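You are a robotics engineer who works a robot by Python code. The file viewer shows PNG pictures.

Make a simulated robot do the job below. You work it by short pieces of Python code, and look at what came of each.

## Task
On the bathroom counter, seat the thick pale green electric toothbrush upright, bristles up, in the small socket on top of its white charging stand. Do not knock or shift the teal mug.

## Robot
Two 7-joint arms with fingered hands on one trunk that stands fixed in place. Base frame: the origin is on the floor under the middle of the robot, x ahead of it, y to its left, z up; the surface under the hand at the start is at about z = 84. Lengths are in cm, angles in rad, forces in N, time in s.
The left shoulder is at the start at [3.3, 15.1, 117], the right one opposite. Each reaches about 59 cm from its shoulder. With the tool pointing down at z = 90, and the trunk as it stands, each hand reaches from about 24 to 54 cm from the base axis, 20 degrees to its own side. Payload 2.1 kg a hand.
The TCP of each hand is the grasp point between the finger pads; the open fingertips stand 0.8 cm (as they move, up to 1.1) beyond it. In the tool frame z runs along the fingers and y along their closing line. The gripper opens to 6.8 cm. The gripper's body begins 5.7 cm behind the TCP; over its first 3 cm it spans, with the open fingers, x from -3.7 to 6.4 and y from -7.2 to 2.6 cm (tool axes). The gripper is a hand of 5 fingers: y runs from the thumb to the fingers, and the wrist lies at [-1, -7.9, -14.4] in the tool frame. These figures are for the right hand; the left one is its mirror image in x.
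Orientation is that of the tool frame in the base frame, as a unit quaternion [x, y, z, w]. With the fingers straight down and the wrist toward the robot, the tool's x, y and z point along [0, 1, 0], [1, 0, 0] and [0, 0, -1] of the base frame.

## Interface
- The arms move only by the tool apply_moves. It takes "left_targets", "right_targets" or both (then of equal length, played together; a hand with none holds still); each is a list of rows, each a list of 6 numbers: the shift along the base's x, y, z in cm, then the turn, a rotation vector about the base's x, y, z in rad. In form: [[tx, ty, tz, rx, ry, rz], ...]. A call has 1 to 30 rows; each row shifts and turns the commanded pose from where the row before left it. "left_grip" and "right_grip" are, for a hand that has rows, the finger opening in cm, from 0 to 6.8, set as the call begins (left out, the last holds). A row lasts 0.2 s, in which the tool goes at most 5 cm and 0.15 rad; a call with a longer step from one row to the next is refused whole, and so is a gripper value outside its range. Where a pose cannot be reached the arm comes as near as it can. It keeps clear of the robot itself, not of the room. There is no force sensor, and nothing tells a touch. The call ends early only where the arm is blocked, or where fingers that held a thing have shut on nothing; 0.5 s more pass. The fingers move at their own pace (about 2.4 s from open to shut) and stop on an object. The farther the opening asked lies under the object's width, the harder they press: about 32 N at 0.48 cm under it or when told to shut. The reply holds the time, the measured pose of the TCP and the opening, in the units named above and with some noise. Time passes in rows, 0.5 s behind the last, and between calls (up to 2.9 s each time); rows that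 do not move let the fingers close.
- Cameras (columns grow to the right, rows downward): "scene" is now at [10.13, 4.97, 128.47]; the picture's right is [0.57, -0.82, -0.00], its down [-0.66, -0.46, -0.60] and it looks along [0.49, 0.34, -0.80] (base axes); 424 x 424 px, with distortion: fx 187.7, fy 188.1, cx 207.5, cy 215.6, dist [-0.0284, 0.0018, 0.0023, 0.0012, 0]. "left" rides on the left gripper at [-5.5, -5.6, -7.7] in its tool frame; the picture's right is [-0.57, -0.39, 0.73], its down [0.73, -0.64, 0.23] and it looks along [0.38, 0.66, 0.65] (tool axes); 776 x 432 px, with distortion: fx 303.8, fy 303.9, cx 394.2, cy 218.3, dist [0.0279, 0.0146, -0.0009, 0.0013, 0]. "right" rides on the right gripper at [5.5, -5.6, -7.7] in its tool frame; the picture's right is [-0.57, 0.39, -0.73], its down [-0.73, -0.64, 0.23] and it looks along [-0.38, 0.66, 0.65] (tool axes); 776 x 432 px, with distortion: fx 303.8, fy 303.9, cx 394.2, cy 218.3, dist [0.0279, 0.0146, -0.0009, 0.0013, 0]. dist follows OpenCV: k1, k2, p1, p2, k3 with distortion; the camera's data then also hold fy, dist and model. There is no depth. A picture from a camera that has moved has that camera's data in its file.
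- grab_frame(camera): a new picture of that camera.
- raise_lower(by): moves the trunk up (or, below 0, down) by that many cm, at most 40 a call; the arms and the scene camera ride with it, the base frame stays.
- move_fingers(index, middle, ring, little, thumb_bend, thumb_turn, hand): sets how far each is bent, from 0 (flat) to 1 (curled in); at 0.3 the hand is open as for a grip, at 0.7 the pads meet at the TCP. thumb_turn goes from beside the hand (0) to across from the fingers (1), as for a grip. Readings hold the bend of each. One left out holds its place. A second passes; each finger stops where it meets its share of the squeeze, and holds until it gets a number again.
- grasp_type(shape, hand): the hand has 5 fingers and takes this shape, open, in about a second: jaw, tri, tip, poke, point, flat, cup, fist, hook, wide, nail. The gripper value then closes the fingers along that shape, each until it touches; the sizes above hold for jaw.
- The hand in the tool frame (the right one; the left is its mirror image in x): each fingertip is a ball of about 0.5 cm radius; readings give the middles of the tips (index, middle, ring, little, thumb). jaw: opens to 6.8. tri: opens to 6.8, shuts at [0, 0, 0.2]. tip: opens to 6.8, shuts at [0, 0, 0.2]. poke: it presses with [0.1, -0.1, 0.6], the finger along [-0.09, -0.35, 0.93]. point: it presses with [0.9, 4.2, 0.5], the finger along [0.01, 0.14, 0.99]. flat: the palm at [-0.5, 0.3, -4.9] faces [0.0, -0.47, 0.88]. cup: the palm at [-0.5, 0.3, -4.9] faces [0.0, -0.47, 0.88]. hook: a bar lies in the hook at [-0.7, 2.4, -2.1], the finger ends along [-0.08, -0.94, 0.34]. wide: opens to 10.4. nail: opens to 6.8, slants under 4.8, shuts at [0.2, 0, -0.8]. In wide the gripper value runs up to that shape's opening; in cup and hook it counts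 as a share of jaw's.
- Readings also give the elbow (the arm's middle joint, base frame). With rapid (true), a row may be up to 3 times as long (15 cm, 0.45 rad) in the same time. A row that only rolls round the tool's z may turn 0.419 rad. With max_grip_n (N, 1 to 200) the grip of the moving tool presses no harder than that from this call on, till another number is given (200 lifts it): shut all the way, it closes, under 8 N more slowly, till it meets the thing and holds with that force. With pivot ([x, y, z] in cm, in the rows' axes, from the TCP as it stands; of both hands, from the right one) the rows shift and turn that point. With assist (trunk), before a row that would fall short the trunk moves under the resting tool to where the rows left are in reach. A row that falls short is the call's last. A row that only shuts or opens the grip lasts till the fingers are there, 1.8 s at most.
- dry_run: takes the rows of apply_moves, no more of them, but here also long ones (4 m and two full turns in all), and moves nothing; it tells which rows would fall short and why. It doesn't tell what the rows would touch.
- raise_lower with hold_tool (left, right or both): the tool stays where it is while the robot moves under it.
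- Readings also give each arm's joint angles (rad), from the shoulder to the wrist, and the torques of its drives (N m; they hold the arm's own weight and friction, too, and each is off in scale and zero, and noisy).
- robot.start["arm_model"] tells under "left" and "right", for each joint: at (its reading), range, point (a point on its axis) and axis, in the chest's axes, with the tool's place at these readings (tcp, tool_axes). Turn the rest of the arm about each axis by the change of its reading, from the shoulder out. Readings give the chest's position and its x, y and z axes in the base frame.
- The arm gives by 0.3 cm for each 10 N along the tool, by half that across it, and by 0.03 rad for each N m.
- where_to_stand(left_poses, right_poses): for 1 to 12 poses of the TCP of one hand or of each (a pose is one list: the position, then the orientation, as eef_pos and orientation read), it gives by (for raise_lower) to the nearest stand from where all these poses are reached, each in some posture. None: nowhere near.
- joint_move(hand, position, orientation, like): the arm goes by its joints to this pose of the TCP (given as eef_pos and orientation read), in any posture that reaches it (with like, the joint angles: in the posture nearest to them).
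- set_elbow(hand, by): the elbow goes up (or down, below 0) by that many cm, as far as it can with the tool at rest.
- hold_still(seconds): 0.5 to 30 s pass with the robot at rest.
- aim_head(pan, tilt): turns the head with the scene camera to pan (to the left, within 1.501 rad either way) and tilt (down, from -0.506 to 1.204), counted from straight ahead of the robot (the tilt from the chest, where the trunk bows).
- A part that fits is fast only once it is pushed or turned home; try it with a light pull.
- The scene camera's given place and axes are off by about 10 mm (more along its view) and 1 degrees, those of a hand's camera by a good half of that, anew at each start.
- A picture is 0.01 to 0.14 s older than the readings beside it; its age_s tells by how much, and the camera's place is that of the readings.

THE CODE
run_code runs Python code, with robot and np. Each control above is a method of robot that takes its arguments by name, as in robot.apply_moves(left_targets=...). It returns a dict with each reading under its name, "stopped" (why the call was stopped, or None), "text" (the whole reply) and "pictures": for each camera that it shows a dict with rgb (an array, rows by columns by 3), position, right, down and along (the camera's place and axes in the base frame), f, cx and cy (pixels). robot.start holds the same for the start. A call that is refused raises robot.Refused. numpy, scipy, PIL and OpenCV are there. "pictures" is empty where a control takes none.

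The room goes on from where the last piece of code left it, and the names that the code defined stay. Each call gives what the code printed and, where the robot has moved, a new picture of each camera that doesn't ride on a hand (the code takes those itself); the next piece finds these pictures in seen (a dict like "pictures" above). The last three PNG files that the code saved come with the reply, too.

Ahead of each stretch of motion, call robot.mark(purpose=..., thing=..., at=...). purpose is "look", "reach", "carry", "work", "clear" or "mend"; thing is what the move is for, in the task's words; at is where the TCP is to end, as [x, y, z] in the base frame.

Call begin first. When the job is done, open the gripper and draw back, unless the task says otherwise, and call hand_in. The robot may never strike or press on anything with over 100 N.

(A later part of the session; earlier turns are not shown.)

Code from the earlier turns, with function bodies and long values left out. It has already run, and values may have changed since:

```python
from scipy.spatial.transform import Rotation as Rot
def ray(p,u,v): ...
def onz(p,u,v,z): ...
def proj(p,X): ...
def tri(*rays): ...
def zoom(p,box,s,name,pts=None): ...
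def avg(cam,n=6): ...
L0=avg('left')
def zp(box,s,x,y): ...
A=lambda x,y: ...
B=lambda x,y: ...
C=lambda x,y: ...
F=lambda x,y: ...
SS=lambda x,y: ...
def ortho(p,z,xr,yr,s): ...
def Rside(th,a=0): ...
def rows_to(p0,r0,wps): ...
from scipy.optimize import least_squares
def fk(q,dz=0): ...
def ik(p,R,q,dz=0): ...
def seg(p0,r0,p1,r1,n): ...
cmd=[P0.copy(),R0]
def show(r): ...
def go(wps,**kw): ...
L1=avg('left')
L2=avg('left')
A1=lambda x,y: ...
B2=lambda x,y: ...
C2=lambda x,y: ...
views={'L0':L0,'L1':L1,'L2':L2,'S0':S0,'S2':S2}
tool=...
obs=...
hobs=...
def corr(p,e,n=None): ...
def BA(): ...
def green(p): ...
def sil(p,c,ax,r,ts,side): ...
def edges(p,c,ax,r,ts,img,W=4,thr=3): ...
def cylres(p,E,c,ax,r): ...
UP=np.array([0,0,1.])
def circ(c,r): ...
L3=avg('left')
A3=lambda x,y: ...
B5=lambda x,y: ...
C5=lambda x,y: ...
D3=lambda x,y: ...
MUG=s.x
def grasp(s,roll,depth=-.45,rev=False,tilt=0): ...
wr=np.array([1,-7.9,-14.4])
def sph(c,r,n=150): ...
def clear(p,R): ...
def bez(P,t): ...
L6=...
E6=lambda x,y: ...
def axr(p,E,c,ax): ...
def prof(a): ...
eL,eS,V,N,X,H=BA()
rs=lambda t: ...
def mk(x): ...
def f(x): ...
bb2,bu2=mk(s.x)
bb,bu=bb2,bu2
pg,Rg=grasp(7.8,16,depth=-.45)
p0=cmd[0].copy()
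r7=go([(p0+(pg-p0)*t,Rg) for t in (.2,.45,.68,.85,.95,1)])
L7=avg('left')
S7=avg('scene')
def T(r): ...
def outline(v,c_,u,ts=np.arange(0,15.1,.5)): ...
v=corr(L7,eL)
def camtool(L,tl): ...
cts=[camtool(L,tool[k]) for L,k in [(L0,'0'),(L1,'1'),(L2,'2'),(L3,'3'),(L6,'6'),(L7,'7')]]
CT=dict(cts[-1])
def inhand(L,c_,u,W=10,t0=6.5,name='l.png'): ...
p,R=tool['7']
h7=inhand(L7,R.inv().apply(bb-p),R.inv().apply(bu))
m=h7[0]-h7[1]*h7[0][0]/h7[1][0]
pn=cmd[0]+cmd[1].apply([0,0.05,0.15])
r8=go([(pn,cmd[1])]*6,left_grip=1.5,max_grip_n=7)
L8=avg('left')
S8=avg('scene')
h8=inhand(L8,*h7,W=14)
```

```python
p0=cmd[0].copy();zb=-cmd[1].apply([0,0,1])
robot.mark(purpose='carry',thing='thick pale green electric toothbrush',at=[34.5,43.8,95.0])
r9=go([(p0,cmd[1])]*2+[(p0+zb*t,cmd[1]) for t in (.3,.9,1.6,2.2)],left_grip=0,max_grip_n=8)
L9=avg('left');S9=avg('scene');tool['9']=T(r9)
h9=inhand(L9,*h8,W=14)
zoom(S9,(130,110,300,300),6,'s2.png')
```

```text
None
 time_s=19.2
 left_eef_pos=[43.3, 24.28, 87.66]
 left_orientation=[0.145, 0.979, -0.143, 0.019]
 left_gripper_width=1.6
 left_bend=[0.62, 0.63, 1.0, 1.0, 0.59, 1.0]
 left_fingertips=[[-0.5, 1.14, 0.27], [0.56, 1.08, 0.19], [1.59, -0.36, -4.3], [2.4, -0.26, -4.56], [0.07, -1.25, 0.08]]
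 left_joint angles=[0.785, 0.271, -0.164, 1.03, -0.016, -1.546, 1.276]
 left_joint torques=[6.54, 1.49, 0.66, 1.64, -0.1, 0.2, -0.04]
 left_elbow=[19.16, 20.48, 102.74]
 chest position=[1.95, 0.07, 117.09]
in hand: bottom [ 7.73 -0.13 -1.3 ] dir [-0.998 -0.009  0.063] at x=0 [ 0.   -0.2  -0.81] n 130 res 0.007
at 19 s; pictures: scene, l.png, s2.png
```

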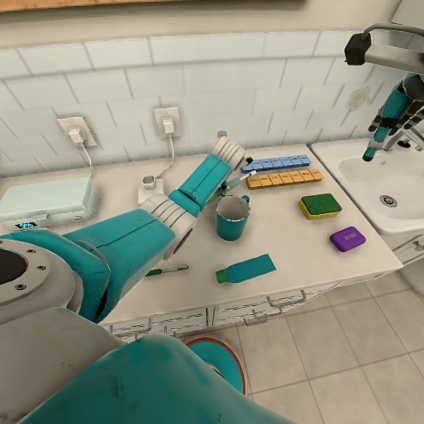

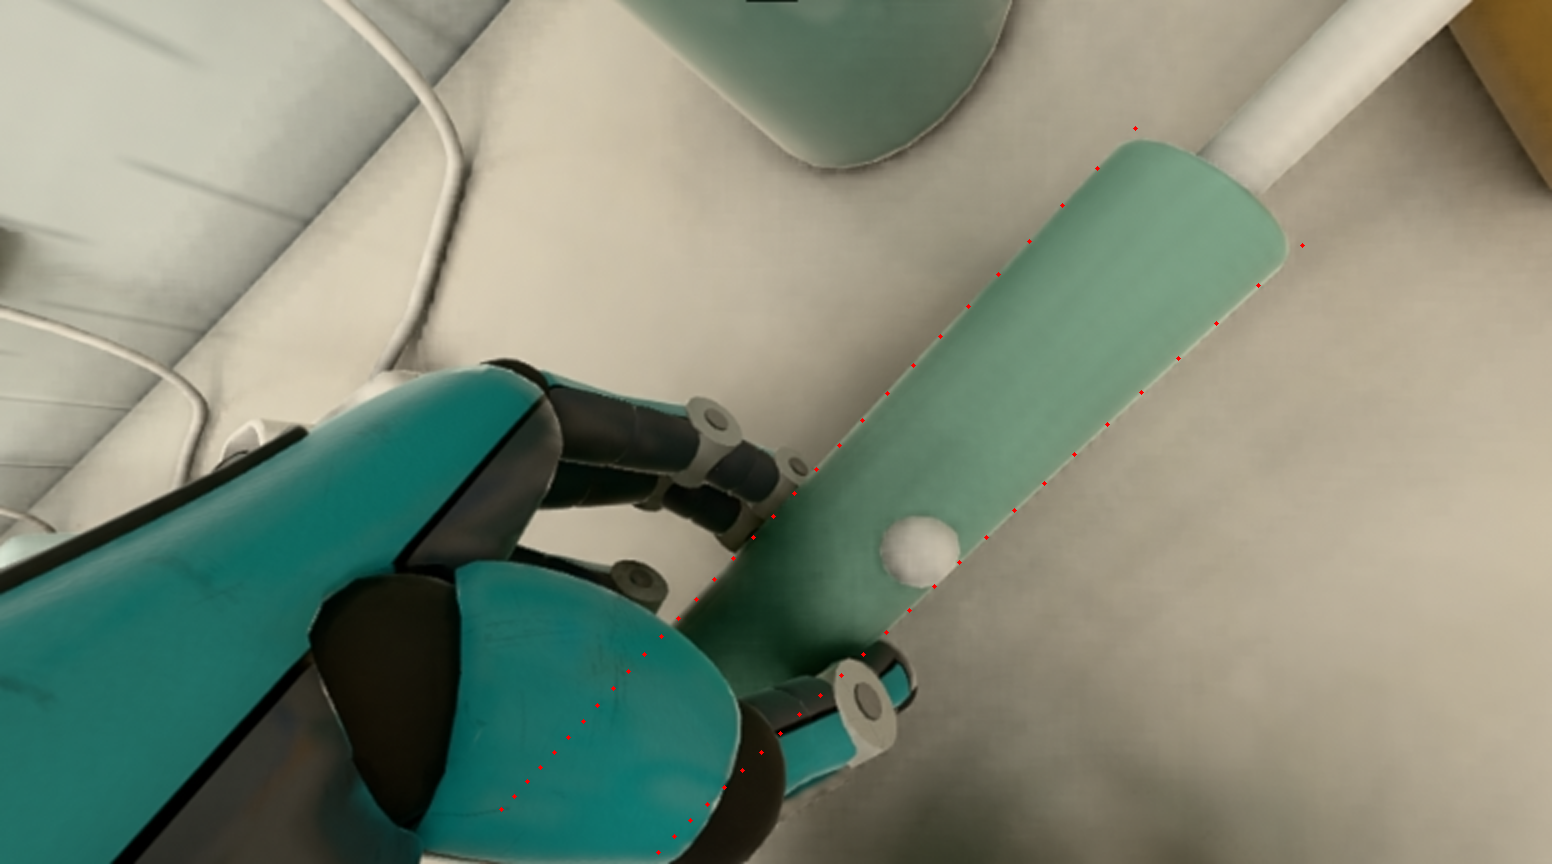

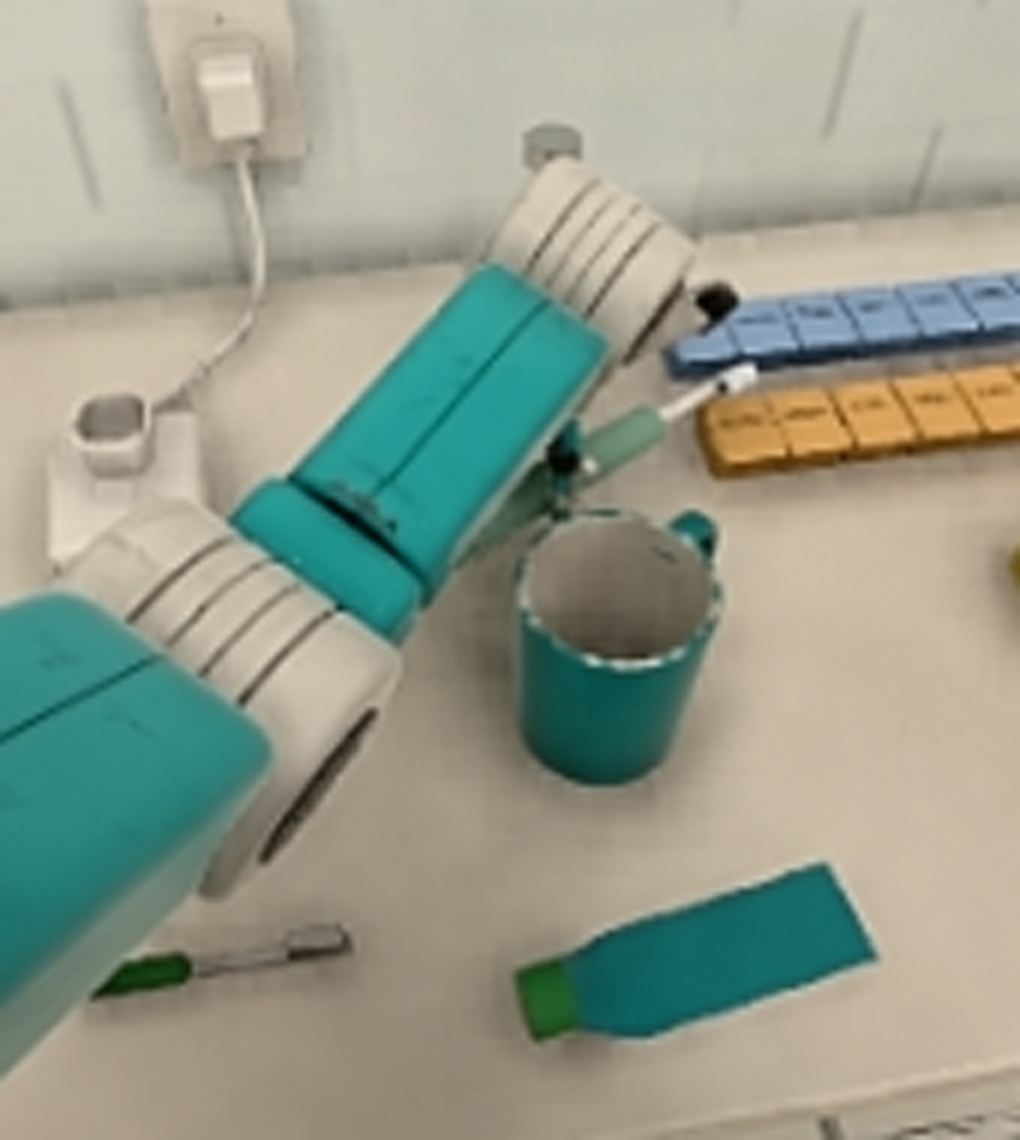

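```python
L9b=avg('left');h9=inhand(L9b,*h9,W=14)
SK=X['socket'].copy()
def place(h,th,zb,xy=None):
    R=Rside(th);w=R.apply(h[1]);ax=np.cross(w,UP);R=Rot.from_rotvec(ax/np.linalg.norm(ax)*np.arcsin(np.linalg.norm(ax)))*R
    xy=SK[:2] if xy is None else xy
    return np.array([*xy,zb])-R.apply(h[0]),R
ph,Rh=place(h9,-12,SK[2]+2.0);print(ph)
def bclear(p,R,h):
    Q=p+R.apply(h[0]+np.outer(np.arange(0,21.5,1),h[1]))
    mug=np.hypot(np.maximum(np.linalg.norm(Q[:,:2]-MUG[:2],axis=1)-4,0),np.maximum(Q[:,2]-93.9,0)).min()-1.3
    dis=np.hypot(np.maximum(np.linalg.norm(Q[:,:2]-[53.3,31],axis=1)-3.2,0),np.maximum(Q[:,2]-99.3,0)).min()-1
    noz=np.linalg.norm(Q-X['nozzle'],axis=1).min()-1.5
    return np.round([mug,dis,noz],1),Q[0].round(1)
n=18;rv=(Rh*cmd[1].inv()).as_rotvec();print(np.linalg.norm(rv))
tt=np.cumsum([.5,.8]+[1]*13+[.8,.55,.3]);tt/=tt[-1]
fr=np.cumsum([0,.2,.5,.8]+[1]*11+[.8,.5,.2]);fr/=fr[-1]
wps=[(bez([cmd[0],[41,26.5,96],[34,33,102],ph],tt[k]),Rot.from_rotvec(rv*fr[k])*cmd[1]) for k in range(n)]
for p,R in wps: print(p.round(1),min(v[0] for v in clear(p,R).values()),min(v[1] for v in clear(p,R).values()),*bclear(p,R,h9),(p+R.apply(wr)).round(1))
print(robot.dry_run(left_targets=rows_to(cmd[0],cmd[1],wps+[(ph-[0,0,4.5],Rh)]))['text'])
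```

```text
in hand: bottom [ 7.74 -0.1  -1.25] dir [-0.998 -0.012  0.059] at x=0 [ 0.   -0.19 -0.79] n 130 res 0.007
[34.9816782  44.05780113 98.98189321]
1.5846014182477917
[43.2 24.5 88.3] 2.8 5.4 [4.5 5.  8.9] [35.7 26.9 88.9] [ 40.   21.7 104.2]
[42.7 24.9 89.5] 3.4 5.1 [4.7 4.7 7.6] [35.3 27.3 90. ] [ 39.3  22.1 105.4]
[42.1 25.5 91. ] 3.4 5.4 [5.  4.3 5.7] [34.6 27.8 91. ] [ 37.8  22.8 106.6]
[41.4 26.2 92.4] 3.5 6.4 [5.5 3.7 3.5] [33.9 28.4 91.7] [ 35.8  23.5 107.6]
[40.7 27.  93.7] 4.1 7.9 [6.  2.9 1.3] [33.3 29.  92.2] [ 33.5  24.4 108.3]
[39.9 27.9 94.9] 5.0 9.7 [6.7 2.4 0.6] [32.7 29.7 92.6] [ 31.2  25.3 108.6]
[39.2 28.9 96. ] 6.2 11.1 [7.7 3.5 2.4] [32.2 30.6 92.9] [ 29.1  26.3 108.7]
[38.4 30.  97. ] 7.5 11.9 [8.9 5.3 4.9] [31.8 31.5 93.1] [ 27.   27.3 108.5]
[37.7 31.3 97.8] 8.8 12.8 [10.1  7.2  7.4] [31.5 32.5 93.2] [ 25.1  28.5 108.1]
[37.  32.6 98.5] 10.2 13.8 [11.5  9.2  9.8] [31.3 33.6 93.2] [ 23.5  29.6 107.4]
[36.4 34.  99.1] 11.7 14.9 [12.9 11.1 12.1] [31.3 34.9 93.2] [ 22.   30.9 106.4]
[35.8 35.5 99.5] 13.1 15.9 [14.4 12.9 14.2] [31.5 36.2 93. ] [ 20.8  32.2 105.3]
[35.4 37.2 99.7] 14.6 16.9 [15.9 14.5 16.1] [31.7 37.7 92.8] [ 19.9  33.5 103.9]
[35.1 38.9 99.8] 16.2 18.0 [17.4 15.9 17.8] [32.2 39.3 92.5] [ 19.3  35.  102.2]
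[34.9 40.8 99.6] 17.8 19.0 [19.1 17.2 19.3] [32.8 41.  92.1] [ 19.   36.5 100.4]
[34.9 42.3 99.4] 18.6 19.7 [20.5 18.1 20.4] [33.5 42.4 91.7] [19.1 37.8 98.8]
[34.9 43.4 99.1] 19.0 20.2 [21.6 18.6 21.2] [34.  43.4 91.4] [19.2 38.7 97.7]
[35.  44.1 99. ] 19.3 20.4 [22.2 19.  21.6] [34.2 44.  91.2] [19.3 39.3 97.2]
every row is in reach
left fingertips at the last pose, as now bent (base frame): [[35.4, 45.0, 95.1], [35.3, 45.0, 94.0], [30.7, 44.6, 92.7], [30.4, 44.6, 91.9], [34.7, 42.7, 94.5]]
at 19 s; pictures: scene, l.png
```

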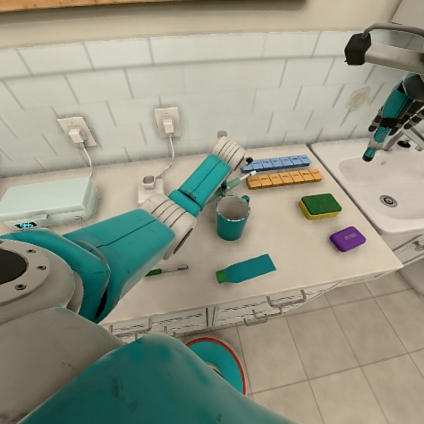

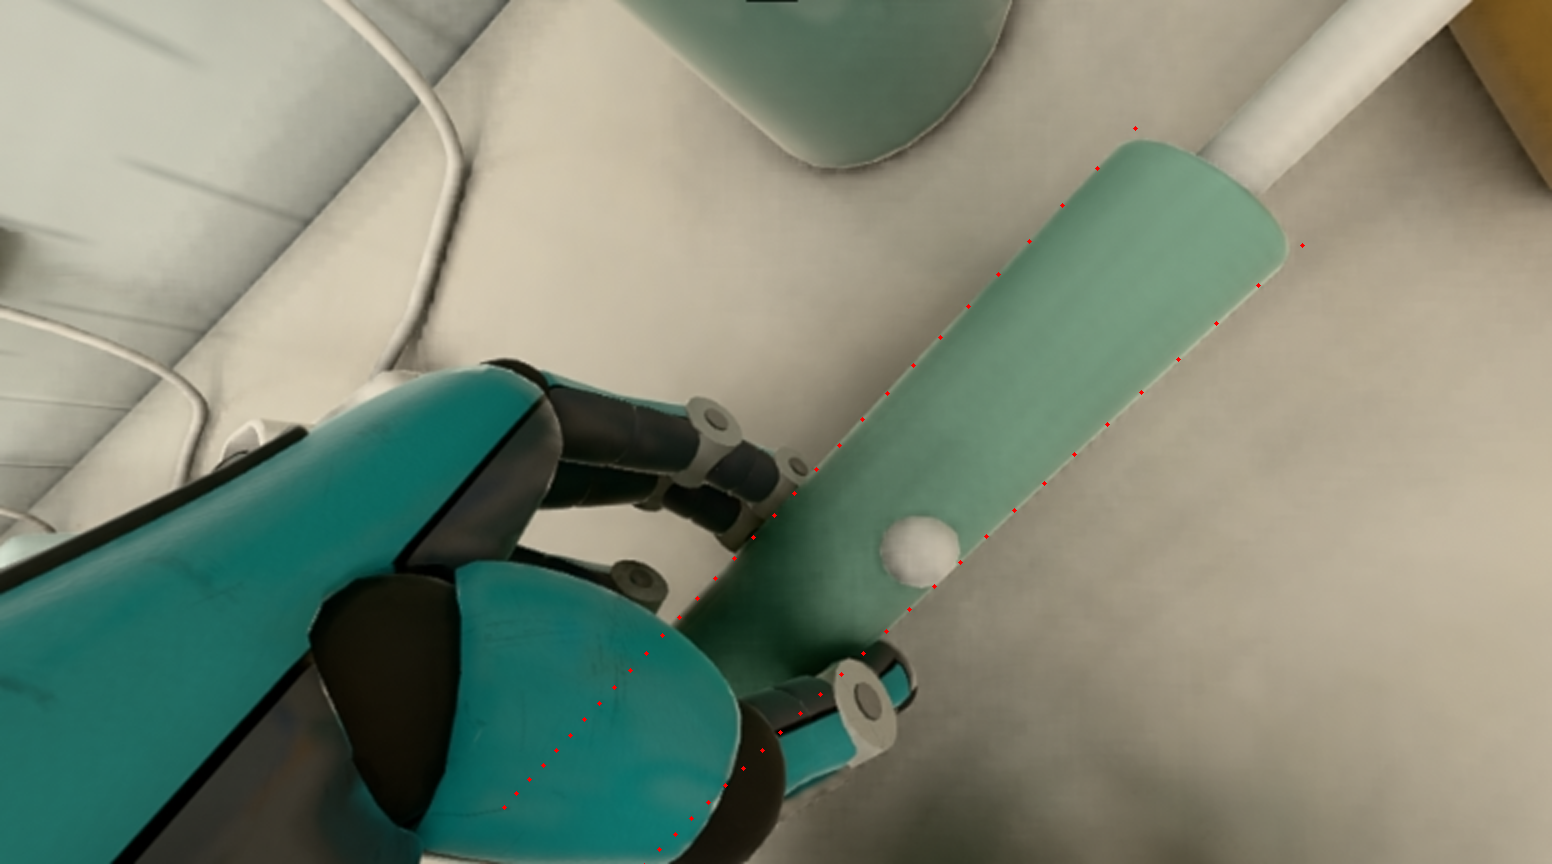

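```python
wps=[(bez([cmd[0],[35,27.5,93.5],[31,32,102],ph],tt[k]),Rot.from_rotvec(rv*fr[k])*cmd[1]) for k in range(n)]
mins=[]
for p,R in wps:
    m=[min(v[0] for v in clear(p,R).values()),min(v[1] for v in clear(p,R).values()),*bclear(p,R,h9)[0]];mins.append(m)
    print(p.round(1),np.round(m,1),bclear(p,R,h9)[1],(p+R.apply(wr)).round(1))
d=robot.dry_run(left_targets=rows_to(cmd[0],cmd[1],wps+[(ph-[0,0,4.5],Rh)]))['text'];print(d)
if d.startswith('every') and np.min(mins)>2:
    robot.mark(purpose='carry',thing='thick pale green electric toothbrush',at=[float(v) for v in ph])
    r10=go(wps)
    L10=avg('left');S10=avg('scene',10);tool['10']=T(r10)
    h10=inhand(L10,*h9,W=20)
    v=corr(S10,eS);p,R=tool['10']
    zoom(v,(95,110,185,215),11,'s.png',np.r_[outline(v,p+R.apply(h10[0]),R.apply(h10[1])),proj(v,circ(SK,1.55))])
    zoom(v,(95,110,185,215),11,'s2.png')
```

```text
[42.6 24.6 88.1] [2.4 5.5 4.4 5.1 9.1] [35.2 27.  88.7] [ 39.5  21.7 104. ]
[41.4 25.1 89. ] [2.7 5.7 4.5 5.  8.1] [34.  27.5 89.5] [ 38.   22.3 104.8]
[40.1 25.8 90.2] [2.5 6.5 4.7 4.6 6.4] [32.6 28.1 90.2] [ 35.7  23.  105.8]
[38.8 26.5 91.4] [2.7 8.  5.  4.1 4.2] [31.3 28.7 90.8] [ 33.2  23.8 106.6]
[37.6 27.3 92.6] [3.4 9.9 5.4 3.7 1.9] [30.2 29.3 91.1] [ 30.4  24.7 107.2]
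[36.6 28.2 93.8] [ 4.5 12.   6.2  3.6  1.3] [29.4 30.  91.5] [ 27.9  25.5 107.5]
[35.7 29.1 94.9] [ 5.9 14.1  7.3  4.7  3.4] [28.7 30.7 91.8] [ 25.6  26.5 107.6]
[35.  30.1 96. ] [ 7.3 15.4  8.6  6.7  6.1] [28.3 31.5 92. ] [ 23.6  27.4 107.5]
[34.4 31.2 96.9] [ 8.8 16.1 10.1  8.9  8.8] [28.2 32.5 92.3] [ 21.8  28.4 107.2]
[33.9 32.5 97.8] [10.2 16.8 11.6 11.1 11.4] [28.2 33.5 92.5] [ 20.4  29.5 106.6]
[33.6 33.8 98.5] [11.7 17.5 13.  13.  13.7] [28.5 34.7 92.6] [ 19.2  30.7 105.8]
[33.4 35.3 99. ] [13.2 18.  14.5 14.7 15.7] [29.1 36.  92.6] [ 18.4  31.9 104.8]
[33.5 36.9 99.4] [14.6 18.6 15.9 16.  17.3] [29.8 37.4 92.5] [ 18.   33.3 103.5]
[33.6 38.6 99.6] [16.1 19.1 17.4 17.1 18.7] [30.7 39.  92.3] [ 17.9  34.7 102.1]
[34.  40.6 99.6] [17.7 19.7 19.  17.9 19.8] [31.9 40.7 92. ] [ 18.1  36.3 100.3]
[34.4 42.2 99.4] [18.8 20.  20.5 18.4 20.7] [33.  42.3 91.7] [18.6 37.7 98.8]
[34.8 43.4 99.1] [19.1 20.3 21.5 18.8 21.2] [33.8 43.4 91.4] [19.1 38.7 97.7]
[35.  44.1 99. ] [19.3 20.4 22.2 19.  21.6] [34.2 44.  91.2] [19.3 39.3 97.2]
every row is in reach
left fingertips at the last pose, as now bent (base frame): [[35.4, 45.0, 95.1], [35.3, 45.0, 94.0], [30.7, 44.6, 92.7], [30.5, 44.6, 91.9], [34.7, 42.7, 94.5]]
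at 19 s; pictures: scene
```

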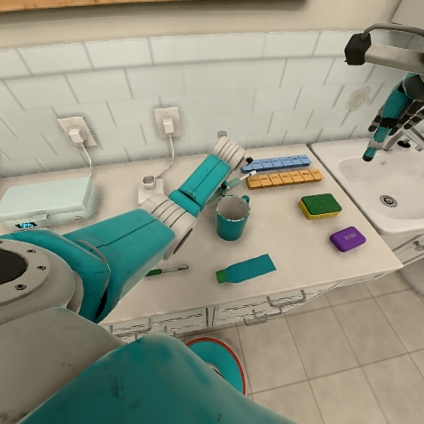

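```python
import itertools
n=20
tt=np.cumsum([.5,.8]+[1]*15+[.8,.55,.3]);tt/=tt[-1]
fr=np.cumsum([0,0,0,.15,.4,.75]+[1]*11+[.8,.5,.2]);fr/=fr[-1]
best=[]
ti=np.interp(np.arange(0,n-.9,.5),np.arange(n),tt);fi=np.interp(np.arange(0,n-.9,.5),np.arange(n),fr)
for c1,c2 in itertools.product([[38,27,94],[36,28,93],[34,28,94],[36,28,95]],[[31,32,101],[29,32,100],[28,33,101]]):
    W=[(bez([cmd[0],c1,c2,ph],a),Rot.from_rotvec(rv*b)*cmd[1]) for a,b in zip(ti,fi)]
    m=np.min([[min(v[0] for v in clear(p,R).values()),*bclear(p,R,h9)[0]] for p,R in W],0)
    best.append((min(m[0]+.8,m[1:].min()),c1,c2,m))
best.sort(key=lambda b:-b[0])
for b in best[:5]: print(b)
_,c1,c2,m=best[0]
wps=[(bez([cmd[0],c1,c2,ph],tt[k]),Rot.from_rotvec(rv*fr[k])*cmd[1]) for k in range(n)]
print([bclear(p,R,h9)[1].tolist() for p,R in wps[8:]])
d=robot.dry_run(left_targets=rows_to(cmd[0],cmd[1],wps+[(ph-[0,0,4.5],Rh)]))['text'];print(d)
if d.startswith('every') and m.min()>2:
    robot.mark(purpose='carry',thing='thick pale green electric toothbrush',at=[float(v) for v in ph])
    r10=go(wps)
    L10=avg('left');S10=avg('scene',10);tool['10']=T(r10)
    h10=inhand(L10,*h9,W=20)
    v=corr(S10,eS);p,R=tool['10']
    zoom(v,(95,110,185,215),11,'s.png',np.r_[outline(v,p+R.apply(h10[0]),R.apply(h10[1])),proj(v,circ(SK,1.55))])
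    zoom(v,(95,110,185,215),11,'s2.png')
```

```text
(np.float64(1.5), [34, 28, 94], [29, 32, 100], array([2.4, 4.4, 3.9, 1.5]))
(np.float64(1.5), [34, 28, 94], [28, 33, 101], array([2.4, 4.4, 3.9, 1.5]))
(np.float64(1.1), [34, 28, 94], [31, 32, 101], array([2.4, 4.4, 3.6, 1.1]))
(np.float64(0.9), [36, 28, 93], [29, 32, 100], array([2.5, 4.4, 3.3, 0.9]))
(np.float64(0.9), [36, 28, 93], [28, 33, 101], array([2.5, 4.4, 3.3, 0.9]))
[[26.8, 32.1, 92.5], [26.6, 32.8, 92.5], [26.6, 33.7, 92.4], [26.8, 34.6, 92.3], [27.3, 35.7, 92.2], [28.0, 36.9, 92.1], [28.9, 38.1, 91.9], [30.1, 39.6, 91.7], [31.5, 41.1, 91.5], [32.8, 42.5, 91.4], [33.7, 43.5, 91.3], [34.2, 44.0, 91.2]]
every row is in reach
left fingertips at the last pose, as now bent (base frame): [[35.4, 45.0, 95.1], [35.3, 45.0, 94.0], [30.7, 44.6, 92.7], [30.5, 44.6, 91.9], [34.7, 42.7, 94.5]]
at 19 s; pictures: scene
```

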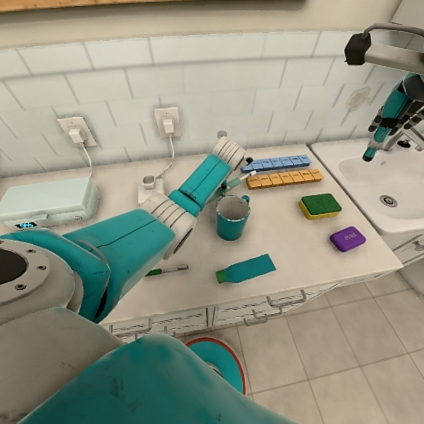

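```python
fr=np.cumsum([0,.15,.4,.75]+[1]*13+[.8,.5,.2]);fr/=fr[-1];fi=np.interp(np.arange(0,n-.9,.5),np.arange(n),fr)
best=[]
for c1,c2 in itertools.product([[33,28,92],[31,28,92],[31,28,93],[29,28,93],[29,29,92]],[[28,31,98],[27,31,100],[29,30,99]]):
    W=[(bez([cmd[0],c1,c2,ph],a),Rot.from_rotvec(rv*b)*cmd[1]) for a,b in zip(ti,fi)]
    m=np.min([[min(v[0] for v in clear(p,R).values()),*bclear(p,R,h9)[0]] for p,R in W],0)
    best.append((min(m[0]+.8,m[1:].min()),c1,c2,m))
best.sort(key=lambda b:-b[0])
for b in best[:6]: print(b)
_,c1,c2,m=best[0]
wps=[(bez([cmd[0],c1,c2,ph],tt[k]),Rot.from_rotvec(rv*fr[k])*cmd[1]) for k in range(n)]
print([bclear(p,R,h9)[1].tolist() for p,R in wps])
bot=np.array([bclear(p,R,h9)[1] for p,R in wps]);ok=bot[np.linalg.norm(bot[:,:2]-SK[:2],axis=1)<6.5,2].min()>90.5
d=robot.dry_run(left_targets=rows_to(cmd[0],cmd[1],wps+[(ph-[0,0,4.5],Rh)]))['text'];print(d,ok)
if d.startswith('every') and m.min()>=1.9 and ok:
    robot.mark(purpose='carry',thing='thick pale green electric toothbrush',at=[float(v) for v in ph])
    r10=go(wps)
    L10=avg('left');S10=avg('scene',10);tool['10']=T(r10)
    h10=inhand(L10,*h9,W=20)
    v=corr(S10,eS);p,R=tool['10']
    zoom(v,(95,110,185,215),11,'s.png',np.r_[outline(v,p+R.apply(h10[0]),R.apply(h10[1])),proj(v,circ(SK,1.55))])
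    zoom(v,(95,110,185,215),11,'s2.png')
```

```text
(np.float64(3.0), [29, 29, 92], [28, 31, 98], array([2.2, 4.3, 4.7, 3.4]))
(np.float64(3.0), [29, 29, 92], [27, 31, 100], array([2.2, 4.3, 4.8, 3.4]))
(np.float64(3.0), [29, 29, 92], [29, 30, 99], array([2.2, 4.3, 4.8, 3.3]))
(np.float64(2.9), [31, 28, 92], [28, 31, 98], array([2.1, 4.3, 4.7, 2.9]))
(np.float64(2.9), [31, 28, 92], [27, 31, 100], array([2.1, 4.3, 4.8, 2.9]))
(np.float64(2.8), [31, 28, 92], [29, 30, 99], array([2.1, 4.3, 4.8, 2.8]))
[[34.8, 27.1, 88.5], [33.0, 27.7, 89.0], [31.0, 28.3, 89.5], [29.3, 28.9, 89.7], [27.8, 29.5, 89.8], [26.6, 30.0, 89.9], [25.8, 30.6, 89.9], [25.2, 31.2, 90.0], [24.9, 31.9, 90.1], [24.9, 32.6, 90.2], [25.1, 33.4, 90.3], [25.6, 34.3, 90.4], [26.3, 35.3, 90.5], [27.2, 36.5, 90.6], [28.4, 37.8, 90.8], [29.8, 39.2, 90.9], [31.3, 40.9, 91.0], [32.7, 42.3, 91.1], [33.7, 43.4, 91.2], [34.2, 44.0, 91.2]]
every row is in reach
left fingertips at the last pose, as now bent (base frame): [[35.4, 45.1, 95.1], [35.3, 45.1, 94.0], [30.7, 44.6, 92.7], [30.5, 44.6, 91.9], [34.7, 42.7, 94.5]] True
None
 time_s=23.6
 left_eef_pos=[34.67, 44.24, 99.1]
 left_orientation=[0.068, 0.683, -0.079, 0.723]
 left_gripper_width=0.75
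 left_bend=[0.71, 0.71, 1.0, 1.0, 0.63, 1.0]
 left_fingertips=[[-0.54, 0.42, 0.21], [0.7, 0.45, 0.23], [1.65, -0.3, -4.35], [2.4, -0.26, -4.56], [-0.04, -0.66, 0.0]]
 left_joint angles=[-0.23, 0.7, 0.426, 1.464, 1.08, 0.136, 1.285]
 left_joint torques=[1.44, 4.2, 2.56, 1.93, -0.08, 0.44, -0.05]
 left_elbow=[0.86, 30.18, 100.93]
 chest position=[1.78, 0.25, 117.17]
code10:12: RuntimeWarning: invalid value encountered in sqrt
  return P+r*(w*r/D+side*n*np.sqrt(1-(r/D)**2))
Traceback (most recent call last):
  File "code29", line 19, in <module>
    h10=inhand(L10,*h9,W=20)
  File "code23", line 19, in inhand
    s=least_squares(f,np.zeros(4),loss='cauchy',f_scale=.03);c_,u=mk(s.x)
  File "code23", line 18, in f
    a=axr(v,E,*mk(x));return abs(a[:,1])-rs(a[:,0])
                                 ~^^^^^
IndexError: too many indices for array: array is 1-dimensional, but 2 were indexed
at 24 s; pictures: scene
```

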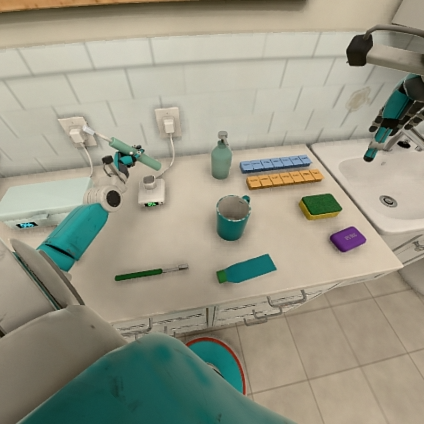

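```python
L11=avg('left');S11=avg('scene',10)
zoom(L10,(0,0,776,432),1.5,'l0.png')
zoom(L11,(0,0,776,432),2,'l.png')
zoom(S11,(70,105,190,220),10,'s.png')
```

```text
at 24 s; pictures: l0.png, l.png, s.png
```

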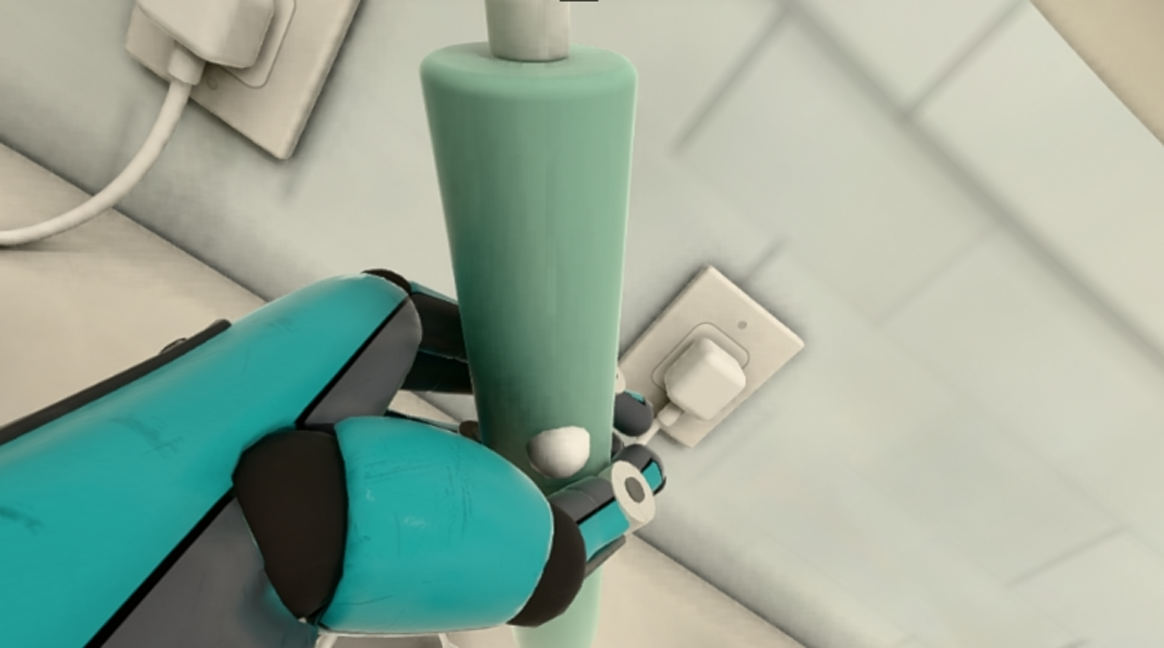

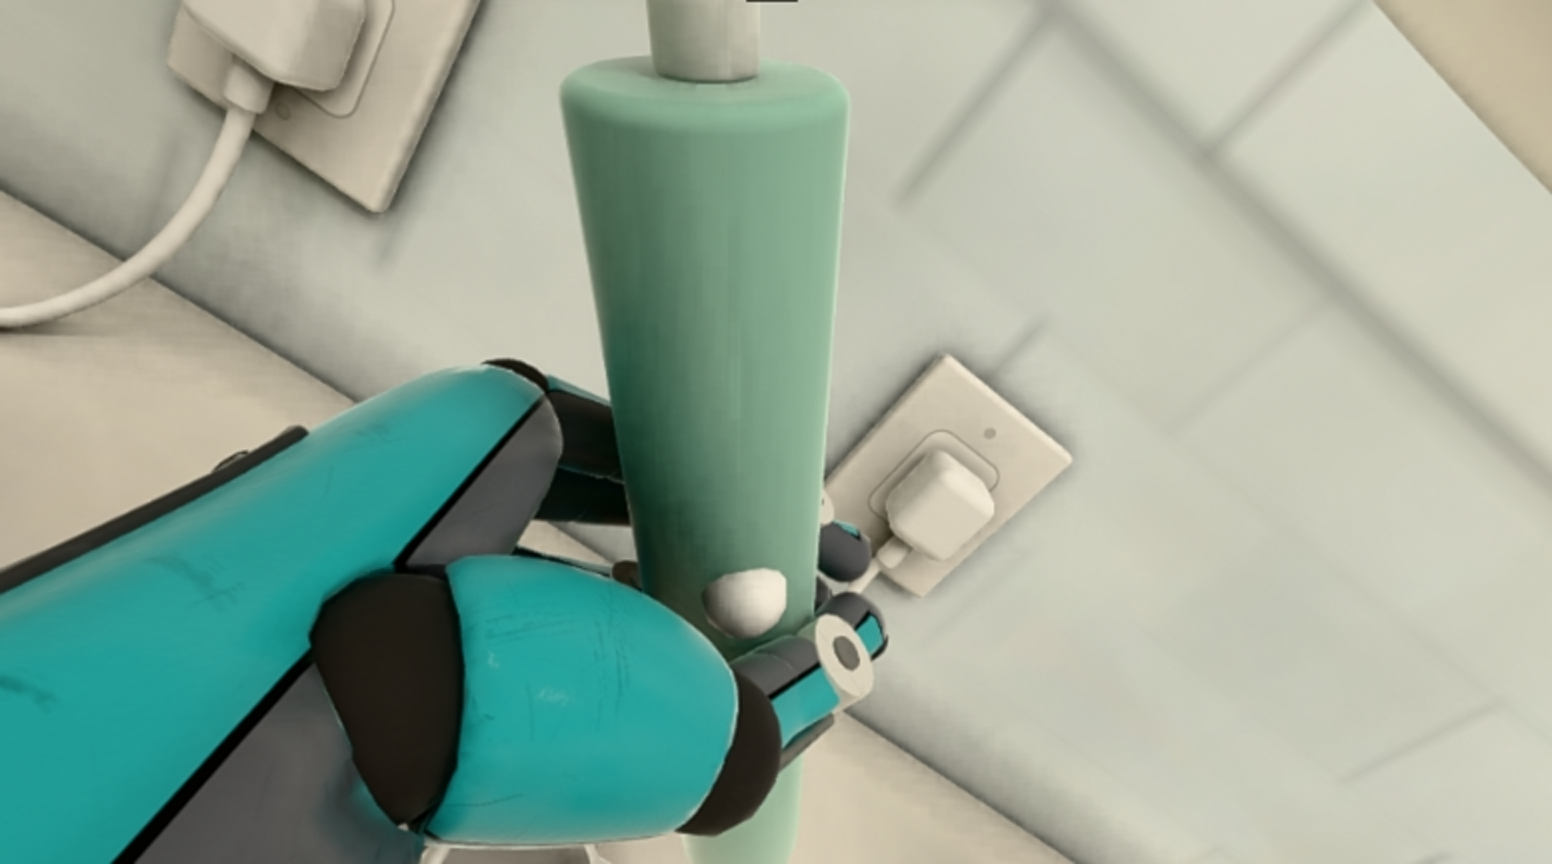

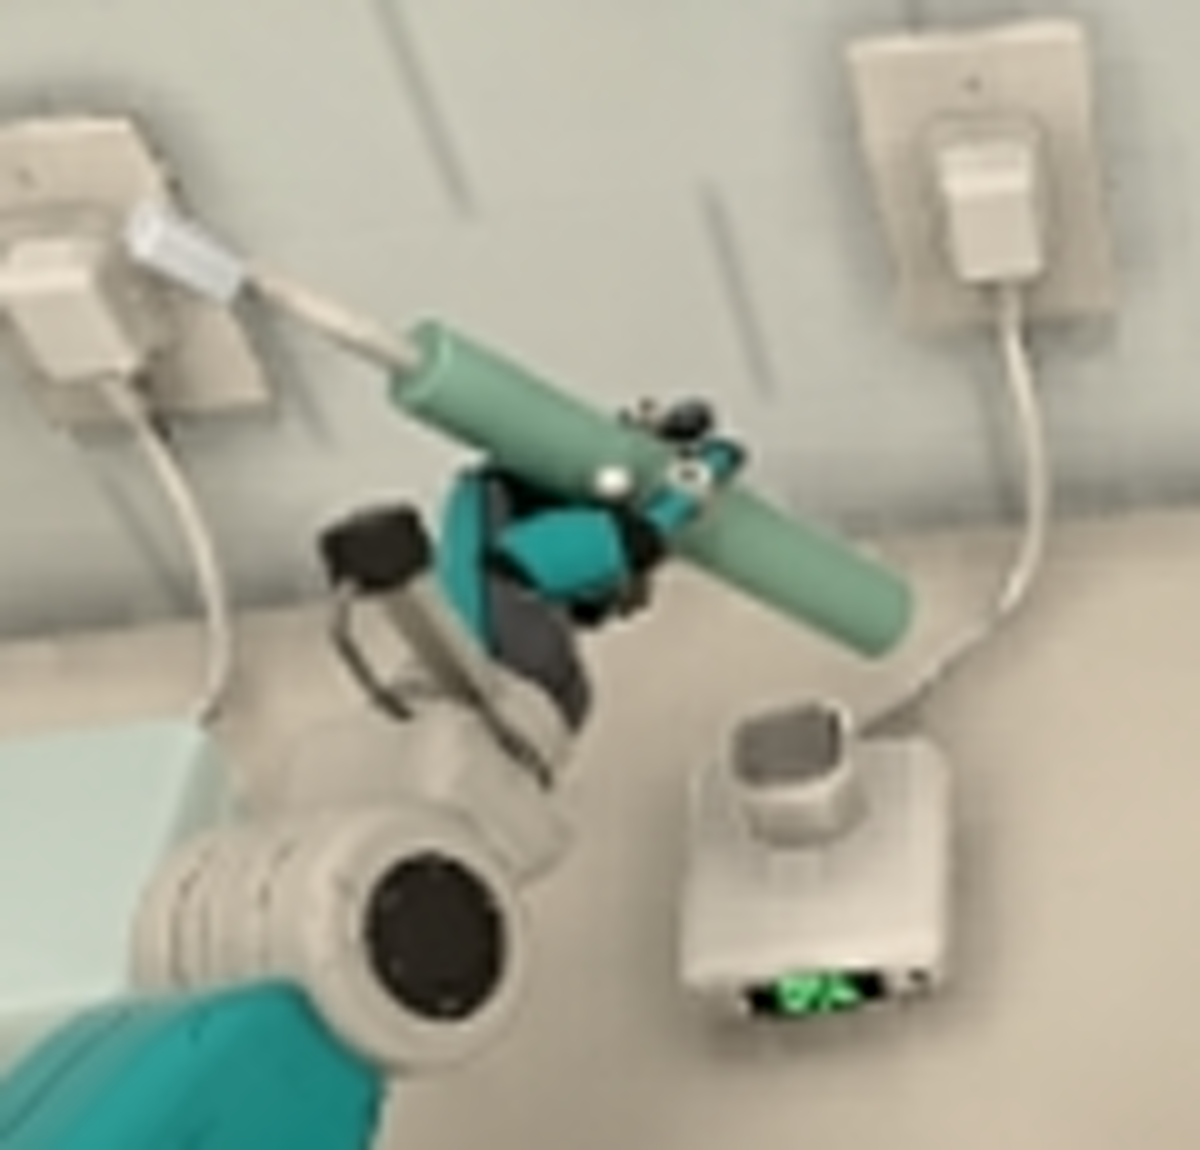

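```python
G=lambda x,y: zp((70,105),10,x,y)
views['L10']=L11;views['S10']=S11
for k,v in {'screw':{'L10':F(990,433),'S10':G(973,82)},'plTL':{'L10':F(944,353),'S10':G(849,44)},'plTR':{'L10':F(1073,458),'S10':G(1081,20)},'plBR':{'L10':F(919,598)},'pl2BR':{'L10':F(380,213),'S10':G(270,402)},'led':{'S10':G(918,977)},'socket':{'S10':G(788,747)}}.items(): obs[k].update(v)
obs['c_btn']={'L10':F(745,603),'S10':G(611,482)}
obs['c_top']={'L10':F(706,72),'S10':G(414,364)}
hobs['thcap10']=({'L10':F(845,653),'S10':G(688,473)},None)
eL,eS,V,N,X,H=BA();print(N.round(3))
print({k:X[k].round(2) for k in ['c_btn','c_top','socket']})
cts=[camtool(views['L'+k],tool[k]) for k in ['0','1','2','3','6','10']]+[camtool(L,tool[k]) for L,k in [(L7,'7'),(L8,'8'),(L9,'9')]]
for k in ['position','right','down','along']: CT[k]=np.mean([q[k] for q in cts],0)
print([q['position'].round(2) for q in cts])
o,d=ray(V['S10'],*G(880,612));top=X['c_top'];b_=(top-o)@d;disc=b_**2-((top-o)@(top-o)-14.9**2);bot=o+d*(b_+np.sqrt(disc));print(bot,(top-bot)/14.9)
def gimg(v):
    a_=v['rgb'].astype(float);return 150*(a_[...,1]-a_[...,0])/(a_[...,1]+25)
def fitboth(vl,vs,c_,u,tl,ts_,W=10):
    for it in range(3):
        Es=[(vl,np.concatenate([e for t in tl for e in [edges(vl,c_,u,rs(t),np.array([t]),gimg(vl),W=W if it==0 else 5,thr=2)] if len(e)]),1),
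            (vs,np.concatenate([e for t in ts_ for e in [edges(vs,c_,u,rs(t),np.array([t]),gimg(vs),W=3,thr=2)] if len(e)]),.6)]
        a1=np.cross(u,[.3,1,0]);a1/=np.linalg.norm(a1);a2=np.cross(u,a1);m=c_+11*u
        def mk(x):
            w=u+x[2]*a1+x[3]*a2;w/=np.linalg.norm(w);return m+x[0]*a1+x[1]*a2-11*w,w
        def f(x):
            out=[]
            for v,E,w in Es:
                a=axr(v,E,*mk(x));out.append(w*(abs(a[:,1])-rs(a[:,0])))
            return np.concatenate(out)
        s=least_squares(f,np.zeros(4),loss='cauchy',f_scale=.03);c_,u=mk(s.x)
    for v,E,w in Es: prof(axr(v,E,c_,u))
    return c_,u
w10=fitboth(V['L10'],V['S10'],bot,(top-bot)/14.9,np.r_[np.arange(1,2.5,.2),np.arange(10,14.4,.15)],np.r_[np.arange(.8,5.5,.2),np.arange(13,14.2,.2)])
p,R=tool['10'];h10=(R.inv().apply(w10[0]-p),R.inv().apply(w10[1]));print(w10,h10,'top s',(top-w10[0])@w10[1])
for s_ in range(4,15): print(s_,(h10[0]+s_*h10[1]).round(2))
print('btn',R.inv().apply(X['c_btn']-p),H['thcap10'])
zoom(V['L10'],(0,0,776,432),2,'l.png',np.r_[outline(V['L10'],*w10),proj(V['L10'],circ(X['socket'],1.8))])
zoom(V['S10'],(70,105,190,220),10,'s.png',np.r_[outline(V['S10'],*w10),proj(V['S10'],circ(X['socket'],1.55))])
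```

```text
big socket L3 [ 1.11 -0.12]
  big bodytop L1 [ 0.4  -0.99]
  big headcorner L0 [-0.94 -0.28]
  big headcorner L1 [-0.18  0.73]
  big headcorner L2 [0.09 1.23]
  big pumpneck L0 [-0.54  0.56]
  big plTL S2 [-0.62 -0.42]
  big pl2BR S2 [ 0.81 -0.6 ]
  big pl2BR S10 [ 0.6  -0.58]
  big pl2TR S2 [ 0.72 -0.25]
  big nozzle L0 [ 0.54 -1.05]
hand [-0.345  -0.2065  0.8626  0.0049  0.0016 -0.0021] scene [-0.5586  0.3046  1.1326 -0.0041 -0.0031 -0.0076] cost 52.056220657459185
[[-0.04   0.012 -0.097  0.    -0.     0.   ]
 [ 0.064  0.009  0.028 -0.001 -0.    -0.001]
 [-0.017  0.006 -0.002  0.001 -0.002 -0.   ]
 [ 0.002  0.001  0.    -0.     0.    -0.   ]
 [ 0.003 -0.004  0.009  0.    -0.     0.   ]
 [-0.004 -0.066  0.009  0.     0.002  0.   ]
 [-0.002 -0.001 -0.003 -0.     0.     0.001]
 [-0.011 -0.001  0.006  0.    -0.     0.   ]
 [-0.002  0.002 -0.007  0.    -0.    -0.   ]
 [ 0.028  0.008  0.006 -0.     0.001  0.   ]
 [-0.002  0.003  0.002  0.     0.    -0.   ]]
{'c_btn': array([31.44, 43.64, 99.97]), 'c_top': array([ 28.95,  45.6 , 103.87]), 'socket': array([34.19, 44.13, 89.02])}
[array([-5.22, -4.68, -7.3 ]), array([-5.22, -4.79, -7.53]), array([-5.12, -4.77, -7.41]), array([-5.09, -4.77, -7.49]), array([-5.15, -4.89, -7.56]), array([-5.15, -4.77, -7.45]), array([-5.23, -4.63, -7.38]), array([-5.07, -4.76, -7.47]), array([-5.16, -4.73, -7.4 ])]
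[37.85383523 43.01840814 92.21315424] [-0.59783317  0.17327214  0.78266996]
    1 1.28 1.27 1.26  --   --   --   --   --   --   --  1.13 1.10 1.09 1.08 1.07
    -1  --   --   --   --   --   --   --   --   --  1.14 1.12 1.18 1.10 1.07 1.06
    1 1.16 1.13 1.16 1.12 1.11 1.11  --   --   --   --   --   --   --  1.03 1.03
    -1 1.26 1.25 1.23 1.21 1.20 1.16  --   --   --   --   --   --  1.06 1.05  -- 
(array([37.85721223, 42.99034692, 92.22220706]), array([-0.59591981,  0.17940294,  0.78274783])) (array([ 7.06671077, -0.49648833,  2.97306048]), array([-0.81777827,  0.04458418, -0.57380393])) top s 14.899653267836868
4 [ 3.8  -0.32  0.68]
5 [ 2.98 -0.27  0.1 ]
6 [ 2.16 -0.23 -0.47]
7 [ 1.34 -0.18 -1.04]
8 [ 0.52 -0.14 -1.62]
9 [-0.29 -0.1  -2.19]
10 [-1.11 -0.05 -2.76]
11 [-1.93 -0.01 -3.34]
12 [-2.75  0.04 -3.91]
13 [-3.56  0.08 -4.49]
14 [-4.38  0.13 -5.06]
btn [-1.03401839 -1.2668611  -2.97530562] [-0.61210206 -1.59587931 -1.15541374]
at 24 s; pictures: l.png, s.png
```

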